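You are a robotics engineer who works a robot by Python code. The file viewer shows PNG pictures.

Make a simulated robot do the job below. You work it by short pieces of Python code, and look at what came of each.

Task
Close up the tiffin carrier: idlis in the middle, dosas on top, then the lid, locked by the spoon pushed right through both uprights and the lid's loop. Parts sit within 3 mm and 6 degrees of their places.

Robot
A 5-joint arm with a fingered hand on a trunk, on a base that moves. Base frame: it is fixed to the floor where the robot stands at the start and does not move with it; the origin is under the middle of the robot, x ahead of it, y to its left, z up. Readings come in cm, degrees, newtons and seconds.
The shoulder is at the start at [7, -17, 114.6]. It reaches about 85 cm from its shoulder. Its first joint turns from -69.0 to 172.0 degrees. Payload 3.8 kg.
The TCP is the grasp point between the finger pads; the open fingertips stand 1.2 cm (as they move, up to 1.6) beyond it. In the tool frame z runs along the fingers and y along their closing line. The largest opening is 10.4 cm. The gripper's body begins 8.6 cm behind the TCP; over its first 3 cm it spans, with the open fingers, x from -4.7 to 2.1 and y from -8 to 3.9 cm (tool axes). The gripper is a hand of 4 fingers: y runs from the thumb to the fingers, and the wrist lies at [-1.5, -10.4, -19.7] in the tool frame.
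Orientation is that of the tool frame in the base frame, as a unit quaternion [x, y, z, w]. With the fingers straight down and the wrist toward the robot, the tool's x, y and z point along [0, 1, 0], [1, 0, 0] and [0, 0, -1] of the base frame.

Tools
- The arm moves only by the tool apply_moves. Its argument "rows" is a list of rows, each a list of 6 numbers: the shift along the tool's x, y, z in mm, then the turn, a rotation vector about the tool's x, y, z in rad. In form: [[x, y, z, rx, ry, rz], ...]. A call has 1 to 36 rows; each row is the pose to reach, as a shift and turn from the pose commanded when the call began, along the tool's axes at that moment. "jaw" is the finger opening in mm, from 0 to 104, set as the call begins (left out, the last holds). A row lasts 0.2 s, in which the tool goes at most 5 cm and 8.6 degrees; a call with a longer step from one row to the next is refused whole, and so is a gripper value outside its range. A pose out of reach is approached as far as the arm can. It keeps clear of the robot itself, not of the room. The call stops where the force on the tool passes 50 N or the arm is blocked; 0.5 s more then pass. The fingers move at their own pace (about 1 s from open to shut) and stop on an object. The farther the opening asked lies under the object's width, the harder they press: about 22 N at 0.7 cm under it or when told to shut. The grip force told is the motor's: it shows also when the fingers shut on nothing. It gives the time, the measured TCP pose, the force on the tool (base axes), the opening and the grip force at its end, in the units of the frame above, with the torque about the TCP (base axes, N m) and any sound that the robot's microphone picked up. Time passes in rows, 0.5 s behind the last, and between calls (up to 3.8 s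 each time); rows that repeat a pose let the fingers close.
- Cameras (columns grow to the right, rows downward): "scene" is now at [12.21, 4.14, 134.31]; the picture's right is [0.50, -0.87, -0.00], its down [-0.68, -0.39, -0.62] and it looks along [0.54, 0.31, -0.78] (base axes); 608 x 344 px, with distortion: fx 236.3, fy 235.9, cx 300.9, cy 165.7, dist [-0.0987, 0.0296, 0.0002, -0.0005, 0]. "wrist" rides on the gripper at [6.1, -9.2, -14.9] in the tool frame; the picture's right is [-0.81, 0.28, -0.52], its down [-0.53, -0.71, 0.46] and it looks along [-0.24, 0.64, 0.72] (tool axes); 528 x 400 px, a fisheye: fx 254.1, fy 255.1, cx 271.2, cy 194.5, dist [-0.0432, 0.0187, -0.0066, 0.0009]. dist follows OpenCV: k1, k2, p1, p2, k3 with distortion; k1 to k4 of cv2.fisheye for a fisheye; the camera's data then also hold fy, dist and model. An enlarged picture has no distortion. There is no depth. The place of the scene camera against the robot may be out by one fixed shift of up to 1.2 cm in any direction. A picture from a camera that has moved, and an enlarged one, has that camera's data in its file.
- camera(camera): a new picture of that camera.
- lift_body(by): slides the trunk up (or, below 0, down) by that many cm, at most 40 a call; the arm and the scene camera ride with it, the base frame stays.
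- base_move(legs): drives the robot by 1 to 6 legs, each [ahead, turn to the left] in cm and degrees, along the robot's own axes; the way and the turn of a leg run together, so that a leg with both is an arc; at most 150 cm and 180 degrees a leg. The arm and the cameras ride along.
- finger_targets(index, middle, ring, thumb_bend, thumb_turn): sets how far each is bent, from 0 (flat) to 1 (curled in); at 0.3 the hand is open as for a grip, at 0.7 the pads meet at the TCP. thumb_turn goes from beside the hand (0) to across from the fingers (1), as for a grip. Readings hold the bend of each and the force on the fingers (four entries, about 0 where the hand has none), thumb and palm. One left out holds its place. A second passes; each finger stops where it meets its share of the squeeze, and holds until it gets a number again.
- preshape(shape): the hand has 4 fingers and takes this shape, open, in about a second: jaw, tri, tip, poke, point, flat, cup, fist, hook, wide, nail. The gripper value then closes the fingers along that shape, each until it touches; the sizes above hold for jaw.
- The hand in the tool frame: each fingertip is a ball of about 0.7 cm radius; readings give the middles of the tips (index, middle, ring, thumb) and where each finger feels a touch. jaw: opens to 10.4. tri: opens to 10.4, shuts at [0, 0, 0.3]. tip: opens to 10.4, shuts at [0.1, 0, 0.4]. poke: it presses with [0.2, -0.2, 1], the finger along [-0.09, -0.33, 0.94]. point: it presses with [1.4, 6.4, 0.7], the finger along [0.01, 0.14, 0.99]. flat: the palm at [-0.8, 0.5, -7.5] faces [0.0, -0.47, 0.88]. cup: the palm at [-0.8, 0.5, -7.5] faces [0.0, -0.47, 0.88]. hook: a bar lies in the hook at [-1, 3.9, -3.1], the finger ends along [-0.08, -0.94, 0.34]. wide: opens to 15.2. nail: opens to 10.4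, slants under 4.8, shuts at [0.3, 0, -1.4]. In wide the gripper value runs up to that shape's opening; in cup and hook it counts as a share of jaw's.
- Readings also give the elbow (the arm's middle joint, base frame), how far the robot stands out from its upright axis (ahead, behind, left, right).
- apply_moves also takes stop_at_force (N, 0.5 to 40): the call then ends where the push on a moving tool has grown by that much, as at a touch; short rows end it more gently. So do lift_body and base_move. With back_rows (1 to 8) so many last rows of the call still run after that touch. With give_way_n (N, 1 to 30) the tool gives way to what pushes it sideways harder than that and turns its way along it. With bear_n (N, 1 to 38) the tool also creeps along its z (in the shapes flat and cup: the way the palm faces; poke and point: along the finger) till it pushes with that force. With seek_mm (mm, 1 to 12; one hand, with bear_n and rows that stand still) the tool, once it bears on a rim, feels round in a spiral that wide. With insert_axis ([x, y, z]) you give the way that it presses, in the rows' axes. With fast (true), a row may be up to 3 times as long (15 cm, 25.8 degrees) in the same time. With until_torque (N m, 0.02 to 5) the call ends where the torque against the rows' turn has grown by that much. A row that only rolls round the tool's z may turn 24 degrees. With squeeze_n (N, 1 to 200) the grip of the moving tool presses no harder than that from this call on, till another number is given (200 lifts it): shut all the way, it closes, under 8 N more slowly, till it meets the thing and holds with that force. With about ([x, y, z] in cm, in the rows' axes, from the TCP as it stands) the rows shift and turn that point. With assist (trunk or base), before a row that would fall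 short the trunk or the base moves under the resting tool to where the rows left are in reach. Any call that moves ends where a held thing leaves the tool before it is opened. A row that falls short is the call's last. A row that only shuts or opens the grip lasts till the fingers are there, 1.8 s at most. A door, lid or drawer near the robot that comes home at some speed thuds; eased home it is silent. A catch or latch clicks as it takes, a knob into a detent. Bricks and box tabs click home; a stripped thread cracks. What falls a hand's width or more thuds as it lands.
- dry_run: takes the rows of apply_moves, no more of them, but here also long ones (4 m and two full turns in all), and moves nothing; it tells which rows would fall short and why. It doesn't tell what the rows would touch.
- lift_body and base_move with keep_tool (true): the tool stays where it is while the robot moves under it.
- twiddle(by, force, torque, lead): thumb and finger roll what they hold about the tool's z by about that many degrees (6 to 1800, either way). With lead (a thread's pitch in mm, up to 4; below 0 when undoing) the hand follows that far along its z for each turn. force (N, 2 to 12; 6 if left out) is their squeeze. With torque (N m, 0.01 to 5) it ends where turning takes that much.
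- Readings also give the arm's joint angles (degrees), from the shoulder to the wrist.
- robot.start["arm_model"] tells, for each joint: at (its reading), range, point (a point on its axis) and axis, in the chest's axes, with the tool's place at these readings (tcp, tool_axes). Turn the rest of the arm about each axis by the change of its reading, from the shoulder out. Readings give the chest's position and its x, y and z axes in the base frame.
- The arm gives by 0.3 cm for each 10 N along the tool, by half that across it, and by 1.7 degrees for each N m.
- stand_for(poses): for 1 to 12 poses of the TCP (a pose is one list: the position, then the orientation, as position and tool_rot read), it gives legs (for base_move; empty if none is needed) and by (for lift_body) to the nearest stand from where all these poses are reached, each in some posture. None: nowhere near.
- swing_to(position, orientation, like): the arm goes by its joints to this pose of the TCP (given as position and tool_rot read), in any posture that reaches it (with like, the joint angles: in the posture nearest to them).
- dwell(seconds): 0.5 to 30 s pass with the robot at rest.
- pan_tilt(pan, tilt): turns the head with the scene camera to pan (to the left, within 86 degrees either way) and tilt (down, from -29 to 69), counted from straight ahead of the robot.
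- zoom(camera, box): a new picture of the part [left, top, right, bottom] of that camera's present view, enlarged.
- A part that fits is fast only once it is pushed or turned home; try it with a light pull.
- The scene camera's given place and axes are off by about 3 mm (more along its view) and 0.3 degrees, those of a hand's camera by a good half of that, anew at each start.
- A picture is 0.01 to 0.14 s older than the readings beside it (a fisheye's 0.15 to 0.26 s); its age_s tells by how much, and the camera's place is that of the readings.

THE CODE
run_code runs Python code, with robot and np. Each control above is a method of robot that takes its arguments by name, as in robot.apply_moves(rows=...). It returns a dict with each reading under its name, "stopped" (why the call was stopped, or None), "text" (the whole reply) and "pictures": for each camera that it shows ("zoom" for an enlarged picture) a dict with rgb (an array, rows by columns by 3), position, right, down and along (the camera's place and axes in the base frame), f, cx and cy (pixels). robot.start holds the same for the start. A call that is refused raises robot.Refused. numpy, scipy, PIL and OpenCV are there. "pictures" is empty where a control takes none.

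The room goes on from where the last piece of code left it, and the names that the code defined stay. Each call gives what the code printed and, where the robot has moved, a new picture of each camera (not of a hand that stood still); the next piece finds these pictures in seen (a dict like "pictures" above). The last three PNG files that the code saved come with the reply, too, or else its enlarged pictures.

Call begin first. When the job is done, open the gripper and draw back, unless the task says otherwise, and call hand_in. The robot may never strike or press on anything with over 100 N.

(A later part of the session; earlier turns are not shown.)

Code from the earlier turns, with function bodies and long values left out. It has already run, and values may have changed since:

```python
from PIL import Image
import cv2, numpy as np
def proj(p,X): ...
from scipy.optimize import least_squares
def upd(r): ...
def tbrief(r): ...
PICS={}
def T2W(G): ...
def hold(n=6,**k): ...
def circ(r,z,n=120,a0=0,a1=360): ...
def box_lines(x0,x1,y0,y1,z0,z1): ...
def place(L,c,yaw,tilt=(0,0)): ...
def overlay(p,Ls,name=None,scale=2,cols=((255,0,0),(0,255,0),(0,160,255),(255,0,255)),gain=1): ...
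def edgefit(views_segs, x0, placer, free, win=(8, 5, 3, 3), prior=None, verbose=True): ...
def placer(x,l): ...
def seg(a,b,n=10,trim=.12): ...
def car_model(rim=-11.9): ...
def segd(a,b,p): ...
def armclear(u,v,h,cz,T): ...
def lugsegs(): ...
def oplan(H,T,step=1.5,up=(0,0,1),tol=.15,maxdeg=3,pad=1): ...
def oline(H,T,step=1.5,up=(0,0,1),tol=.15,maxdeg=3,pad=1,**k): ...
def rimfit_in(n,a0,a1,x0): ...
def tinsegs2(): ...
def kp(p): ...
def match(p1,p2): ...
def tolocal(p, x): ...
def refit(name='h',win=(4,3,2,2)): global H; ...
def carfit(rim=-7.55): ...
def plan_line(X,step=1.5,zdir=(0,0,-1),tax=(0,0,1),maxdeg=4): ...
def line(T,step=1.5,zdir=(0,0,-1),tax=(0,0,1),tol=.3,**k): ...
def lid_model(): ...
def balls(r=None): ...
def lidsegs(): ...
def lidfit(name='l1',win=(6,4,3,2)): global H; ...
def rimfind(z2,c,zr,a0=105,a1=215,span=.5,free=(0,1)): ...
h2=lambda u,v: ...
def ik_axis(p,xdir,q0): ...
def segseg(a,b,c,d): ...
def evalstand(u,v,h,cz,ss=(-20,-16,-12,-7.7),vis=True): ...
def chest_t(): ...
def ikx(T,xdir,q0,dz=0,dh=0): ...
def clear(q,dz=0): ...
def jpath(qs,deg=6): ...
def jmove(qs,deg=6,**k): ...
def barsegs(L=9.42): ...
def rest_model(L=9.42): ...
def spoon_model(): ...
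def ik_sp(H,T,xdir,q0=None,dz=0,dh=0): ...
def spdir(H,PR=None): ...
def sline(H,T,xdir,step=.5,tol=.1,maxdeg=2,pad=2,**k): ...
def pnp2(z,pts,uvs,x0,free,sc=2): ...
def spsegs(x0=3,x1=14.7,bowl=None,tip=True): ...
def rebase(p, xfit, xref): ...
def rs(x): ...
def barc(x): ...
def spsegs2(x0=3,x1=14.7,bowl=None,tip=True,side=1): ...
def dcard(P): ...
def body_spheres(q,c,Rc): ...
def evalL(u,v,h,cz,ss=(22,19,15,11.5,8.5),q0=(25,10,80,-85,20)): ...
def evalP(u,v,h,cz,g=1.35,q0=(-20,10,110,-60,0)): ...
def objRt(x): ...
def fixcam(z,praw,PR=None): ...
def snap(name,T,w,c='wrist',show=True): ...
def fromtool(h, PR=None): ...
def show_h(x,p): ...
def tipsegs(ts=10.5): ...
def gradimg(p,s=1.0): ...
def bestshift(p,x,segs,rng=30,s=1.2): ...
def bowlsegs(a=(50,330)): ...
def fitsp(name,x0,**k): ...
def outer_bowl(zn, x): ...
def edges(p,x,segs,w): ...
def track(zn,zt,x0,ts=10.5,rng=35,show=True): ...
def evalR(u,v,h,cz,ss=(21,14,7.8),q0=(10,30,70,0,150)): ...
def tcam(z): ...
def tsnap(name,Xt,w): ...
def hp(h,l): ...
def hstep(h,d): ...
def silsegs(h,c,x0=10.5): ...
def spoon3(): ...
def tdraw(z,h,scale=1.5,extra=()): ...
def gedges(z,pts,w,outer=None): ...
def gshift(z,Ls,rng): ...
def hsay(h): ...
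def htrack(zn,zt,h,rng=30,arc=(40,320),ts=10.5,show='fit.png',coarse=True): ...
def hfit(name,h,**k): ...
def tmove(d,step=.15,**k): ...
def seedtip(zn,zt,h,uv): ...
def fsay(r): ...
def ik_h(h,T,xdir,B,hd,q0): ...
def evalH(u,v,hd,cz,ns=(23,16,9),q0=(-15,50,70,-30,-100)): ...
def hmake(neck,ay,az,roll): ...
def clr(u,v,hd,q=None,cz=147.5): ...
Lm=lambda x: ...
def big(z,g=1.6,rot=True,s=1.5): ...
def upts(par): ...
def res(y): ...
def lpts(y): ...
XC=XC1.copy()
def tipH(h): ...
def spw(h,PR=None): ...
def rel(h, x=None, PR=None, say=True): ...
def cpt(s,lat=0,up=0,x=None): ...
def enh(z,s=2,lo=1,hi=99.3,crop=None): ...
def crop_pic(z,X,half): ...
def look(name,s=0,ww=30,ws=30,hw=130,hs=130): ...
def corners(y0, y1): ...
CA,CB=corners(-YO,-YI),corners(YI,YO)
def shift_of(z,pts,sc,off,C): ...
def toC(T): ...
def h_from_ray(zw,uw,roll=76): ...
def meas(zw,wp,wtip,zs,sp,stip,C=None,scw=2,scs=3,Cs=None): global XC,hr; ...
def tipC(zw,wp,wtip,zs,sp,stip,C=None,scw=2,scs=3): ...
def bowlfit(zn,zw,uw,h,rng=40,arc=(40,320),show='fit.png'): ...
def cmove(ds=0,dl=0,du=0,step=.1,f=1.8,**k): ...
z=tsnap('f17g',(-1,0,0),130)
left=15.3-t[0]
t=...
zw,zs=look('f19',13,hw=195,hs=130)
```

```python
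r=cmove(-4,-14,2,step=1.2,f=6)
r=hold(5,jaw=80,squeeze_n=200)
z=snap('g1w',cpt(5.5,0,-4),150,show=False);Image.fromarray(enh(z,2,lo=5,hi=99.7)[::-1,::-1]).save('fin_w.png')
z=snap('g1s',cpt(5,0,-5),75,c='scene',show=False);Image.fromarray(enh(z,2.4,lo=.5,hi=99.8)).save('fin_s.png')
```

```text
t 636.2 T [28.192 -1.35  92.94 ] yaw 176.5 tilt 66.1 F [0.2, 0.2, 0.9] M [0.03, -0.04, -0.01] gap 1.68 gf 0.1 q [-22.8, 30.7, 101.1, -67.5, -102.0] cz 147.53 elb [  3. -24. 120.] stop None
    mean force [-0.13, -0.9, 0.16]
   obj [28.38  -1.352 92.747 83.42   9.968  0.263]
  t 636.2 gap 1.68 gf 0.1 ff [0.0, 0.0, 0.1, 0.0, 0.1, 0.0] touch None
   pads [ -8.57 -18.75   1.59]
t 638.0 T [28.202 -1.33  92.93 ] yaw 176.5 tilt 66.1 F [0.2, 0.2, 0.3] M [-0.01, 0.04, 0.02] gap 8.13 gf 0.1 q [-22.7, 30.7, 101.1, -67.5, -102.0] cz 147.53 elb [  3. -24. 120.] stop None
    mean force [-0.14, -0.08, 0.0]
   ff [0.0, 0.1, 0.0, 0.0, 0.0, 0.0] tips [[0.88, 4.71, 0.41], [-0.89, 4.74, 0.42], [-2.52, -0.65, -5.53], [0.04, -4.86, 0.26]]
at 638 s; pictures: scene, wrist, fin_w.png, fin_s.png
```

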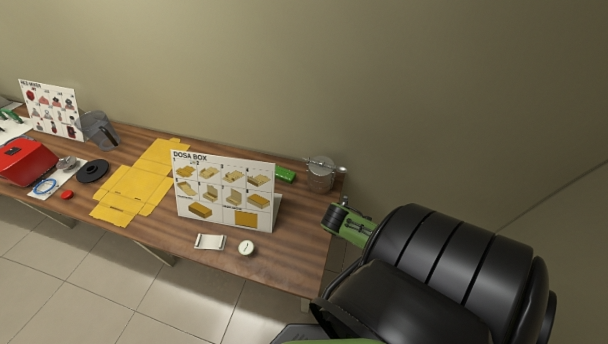

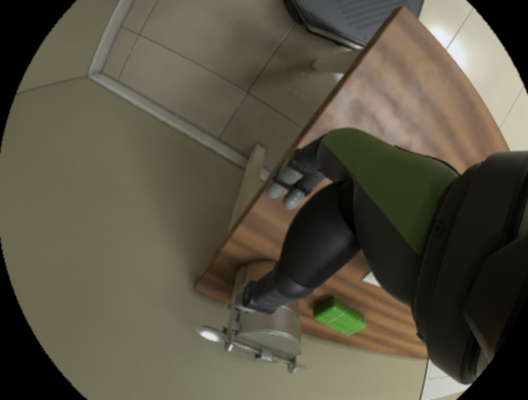

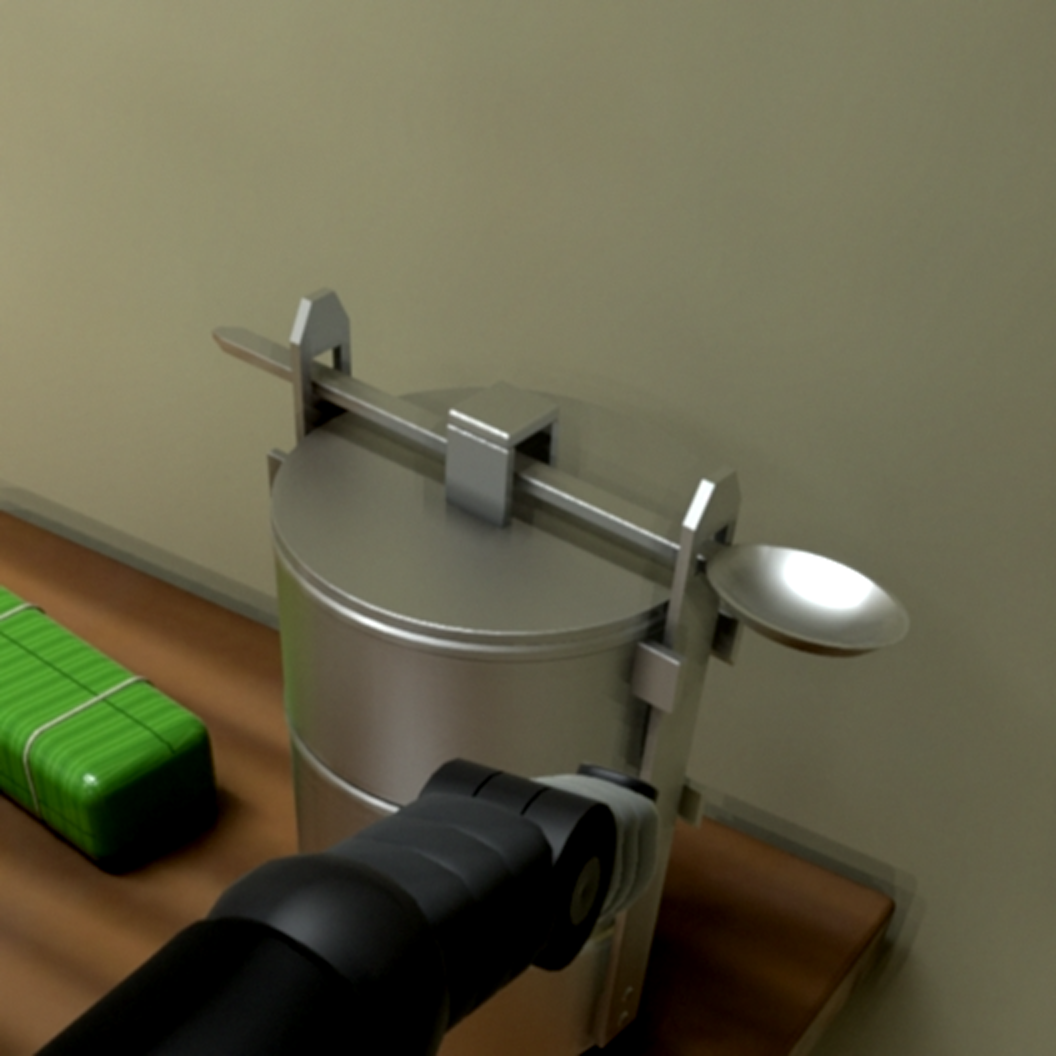

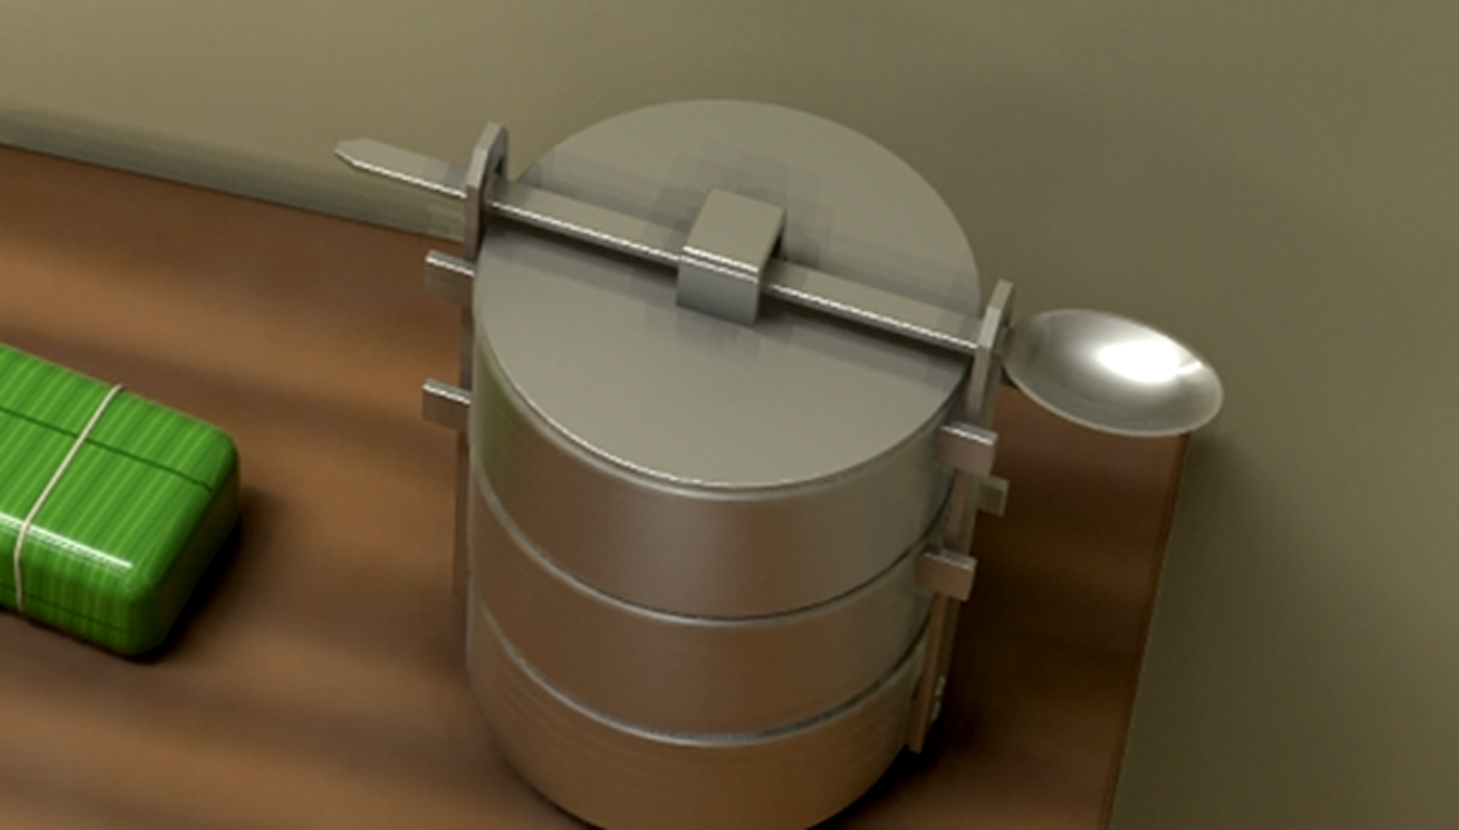

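```python
zw=PICS['g1w'];zs=PICS['g1s']
Hh,Ww=zw['rgb'].shape[:2]
wuv=lambda u,v:np.array([(Ww*2-1-u-.5)/2,(Hh*2-1-v-.5)/2])
suv=lambda u,v:np.array([(u-.7)/2.4,(v-.7)/2.4])
def fitcar(z,pts,uvs,free):
    def res(y):
        x=XC.copy();x[free]=y;return (proj(z,T2W(placer(x,np.array(pts))))-np.array(uvs)).ravel()
    s=least_squares(res,XC[free]);x=XC.copy();x[free]=s.x;print('car',x.round(2),'rms %.2f'%s.fun.std());return x
xw=fitcar(zw,[CA['ln'],CA['lnb'],CA['tn'],CA['tnb'],CA['tf'],CB['ln'],CB['lnb'],CB['tn'],CB['tnb'],CB['tf']],
   [wuv(*p) for p in [(695,531),(683,525),(716,485),(704,479),(737,472),(300,347),(290,343),(313,301),(303,297),(335,291)]],[0,1,2,3])
xs=fitcar(zs,[CA['ln'],CA['lnb'],CA['tn'],CA['tnb'],CA['tf'],CB['ln'],CB['lnb'],CB['tn'],CB['tnb'],CB['tf']],
   [suv(*p) for p in [(989,349),(977,346),(1001,311),(989,308),(1015,284),(478,189),(467,186),(486,152),(475,149),(502,125)]],[0,1,3])
zw_,zs_=rebase(zw,xw,XC),rebase(zs,xs,XC)
x0=np.r_[XC[:2],XC[2]-2.43,XC[3],0,0]
V=[(zw_,[circ(5.5,0,50,115,245)]),(zs_,[circ(5.5,0,50,115,245),circ(5.5,0,50,-60,60)])]
xl=edgefit(V,x0,placer,[0,1,2],win=(5,3,3));print('lid offset (s,lat,up)',(toC(xl[:3])-[5.95,0,1.42]).round(2))
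xl2=edgefit(V,xl,placer,[0,1,2,4,5],win=(3,3));print('lid tilt',xl2[4:].round(1),(toC(xl2[:3])-[5.95,0,1.42]).round(2))
xq=edgefit([(zs_,[seg((-.95,-.8,1.87),(-.95,.8,1.87),14),seg((.95,.85,1.87),(-.9,.85,1.87),14),seg((.97,.8,1.87),(.97,-.8,1.87),12)])],xl,placer,[0,1,3],win=(4,3,2));print('loop yaw vs uprights %.1f'%(xq[3]-XC[3]))
overlay(zs_,[place(car_model(-2.43)[2:],XC[:3],XC[3]),place([circ(5.5,0)]+box_lines(-.97,.97,-.85,.85,0,1.87),xl[:3],xl[3]),place([circ(5.5,-2.75-4.5*k,60,110,250) for k in (0,1,2)],XC[:3],XC[3])],'chk.png',scale=2.4,gain=1.4)
```

```text
car [48.35 10.85 92.78 -6.29  0.    0.  ] rms 0.43
car [48.88 10.24 92.58 -6.28  0.    0.  ] rms 1.41
fit [48.653 11.077 90.068 -6.453  0.     0.   ] mad 0.51 n 148
lid offset (s,lat,up) [ 0.11 -0.   -2.51]
fit [48.628 11.066 90.197 -6.453  0.297 -1.337] mad 0.28 n 150
lid tilt [ 0.3 -1.3] [ 0.1  -0.03 -2.38]
fit [48.779 11.106 90.068 -5.673  0.     0.   ] mad 0.23 n 40
loop yaw vs uprights 0.8
at 638 s; pictures: chk.png
```

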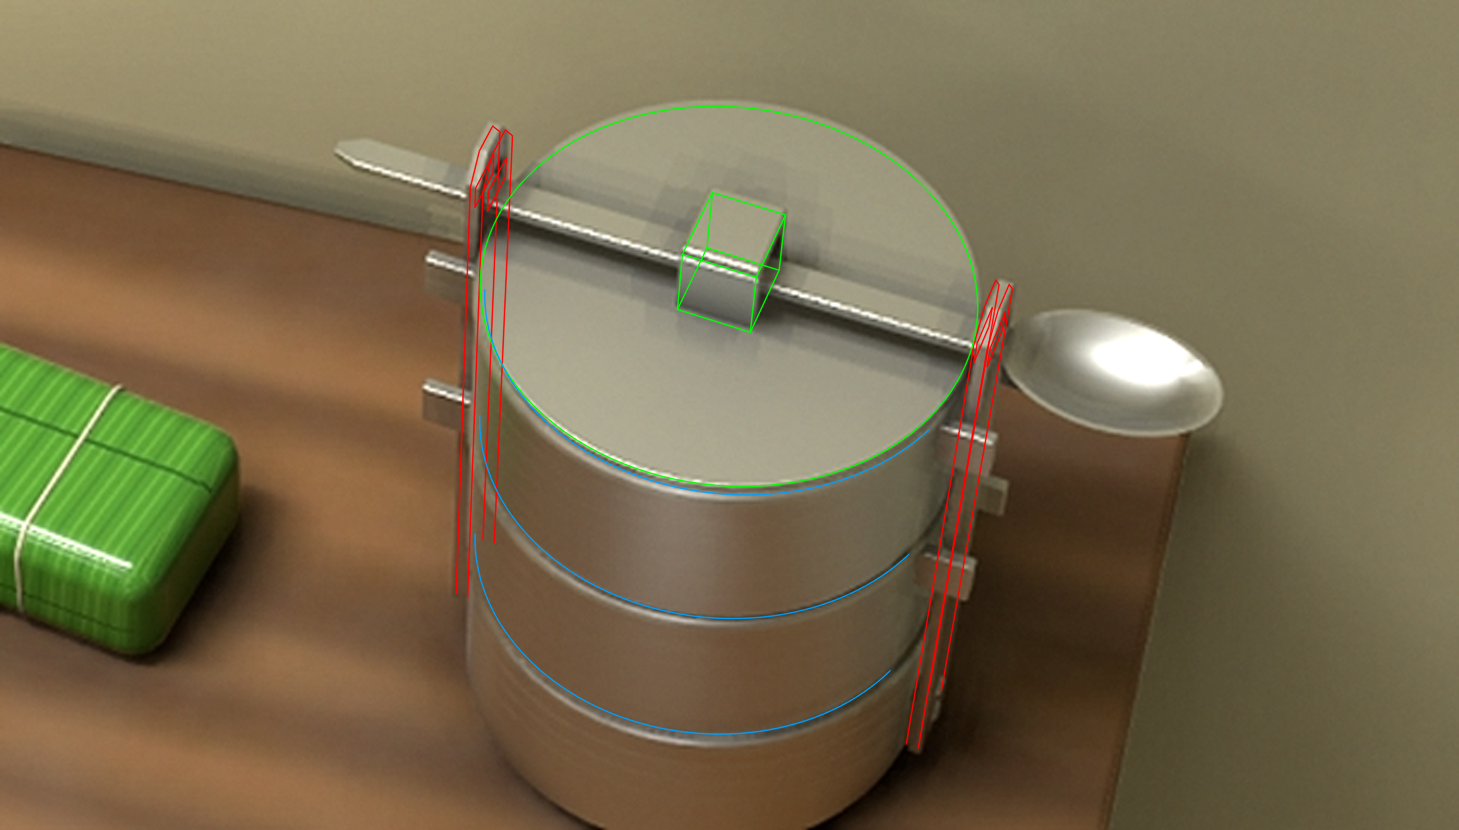

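```python
r=cmove(-6,-6,5,step=1.5,f=8)
r=upd(robot.dwell(seconds=4));tbrief(r)
z=snap('z1',cpt(5,0,-5),75,c='scene',show=False);Image.fromarray(enh(z,2,lo=.5,hi=99.8)).save('fin_s.png')
z=snap('z2',(22,28,82),230,c='scene',show=False);Image.fromarray(cv2.resize(z['rgb'],None,fx=2,fy=2,interpolation=cv2.INTER_CUBIC)).save('fin_all.png')
```

```text
t 642.5 T [21.685 -6.753 97.96 ] yaw 175.8 tilt 64.6 F [0.1, 0.4, -0.6] M [-0.01, -0.05, -0.02] gap 8.13 gf 0.1 q [-40.4, 37.6, 121.5, -73.0, -90.1] cz 147.53 elb [  2. -32. 125.] stop None
    mean force [-0.46, -0.41, 0.17]
   obj [21.868 -6.753 97.763 83.724 11.457 -0.115]
  t 642.5 gap 8.13 gf 0.1 ff [0.1, 0.0, 0.0, 0.0, 0.1, 0.0] touch None
   pads [-14.67 -24.61   6.61]
t 646.5 T [21.699 -6.755 97.96 ] yaw 175.8 tilt 64.6 F [0.3, 0.1, 0.4] M [0.02, 0.0, -0.01] gap 8.13 gf 0.0 q [-40.3, 37.5, 121.5, -73.0, -90.1] cz 147.53 elb [  2. -32. 125.] stop None
    mean force [0.03, -0.03, -0.1]
at 647 s; pictures: scene, wrist, fin_s.png, fin_all.png
```

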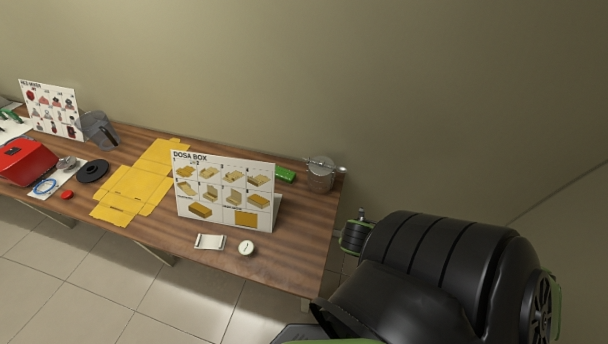

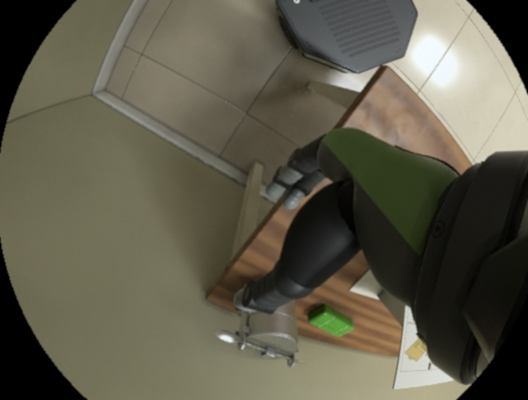

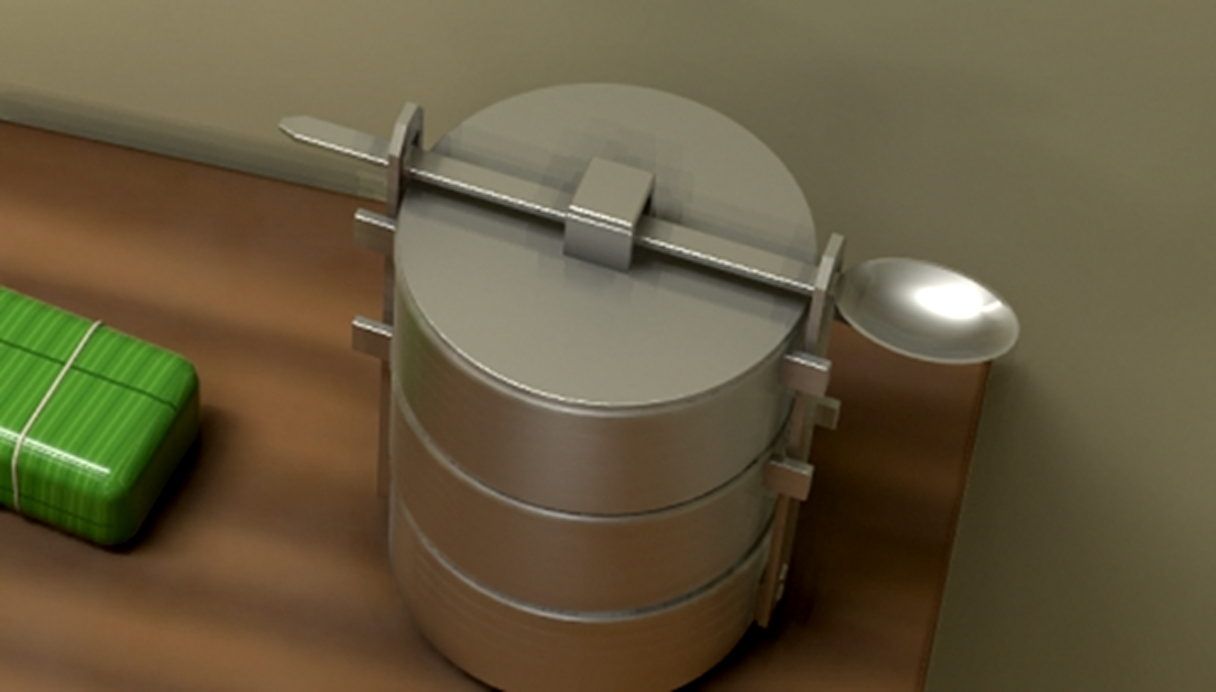

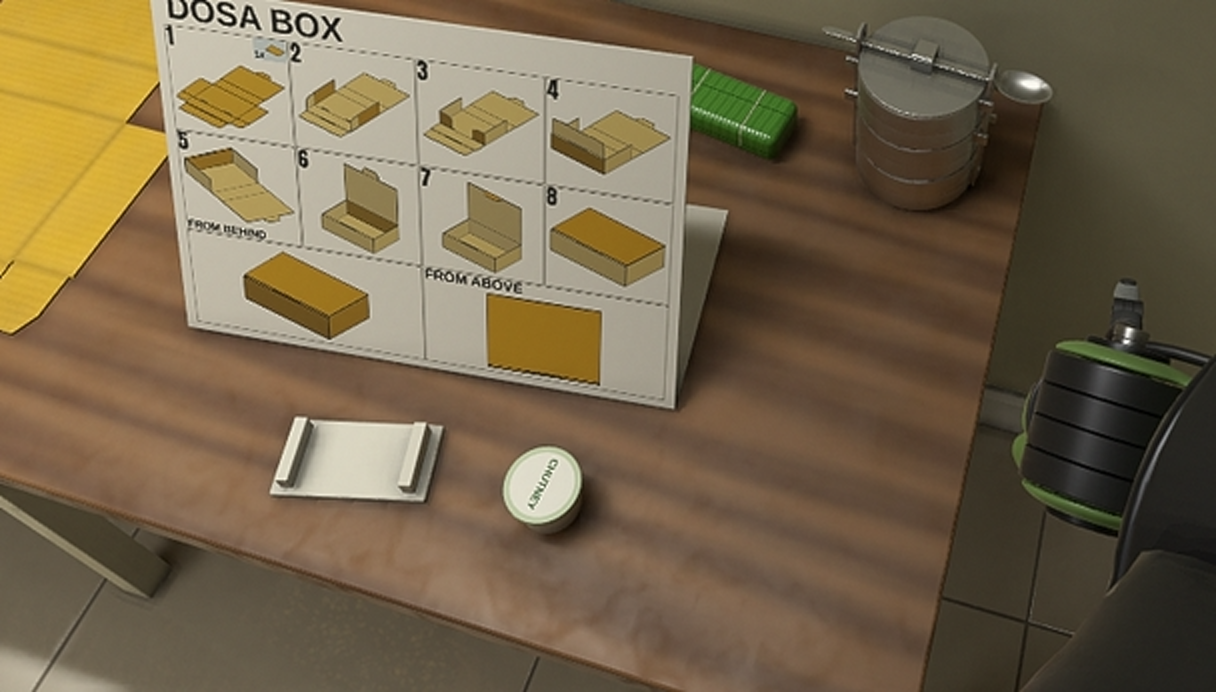

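Request:
hand_in()

```text
Handed in.
```

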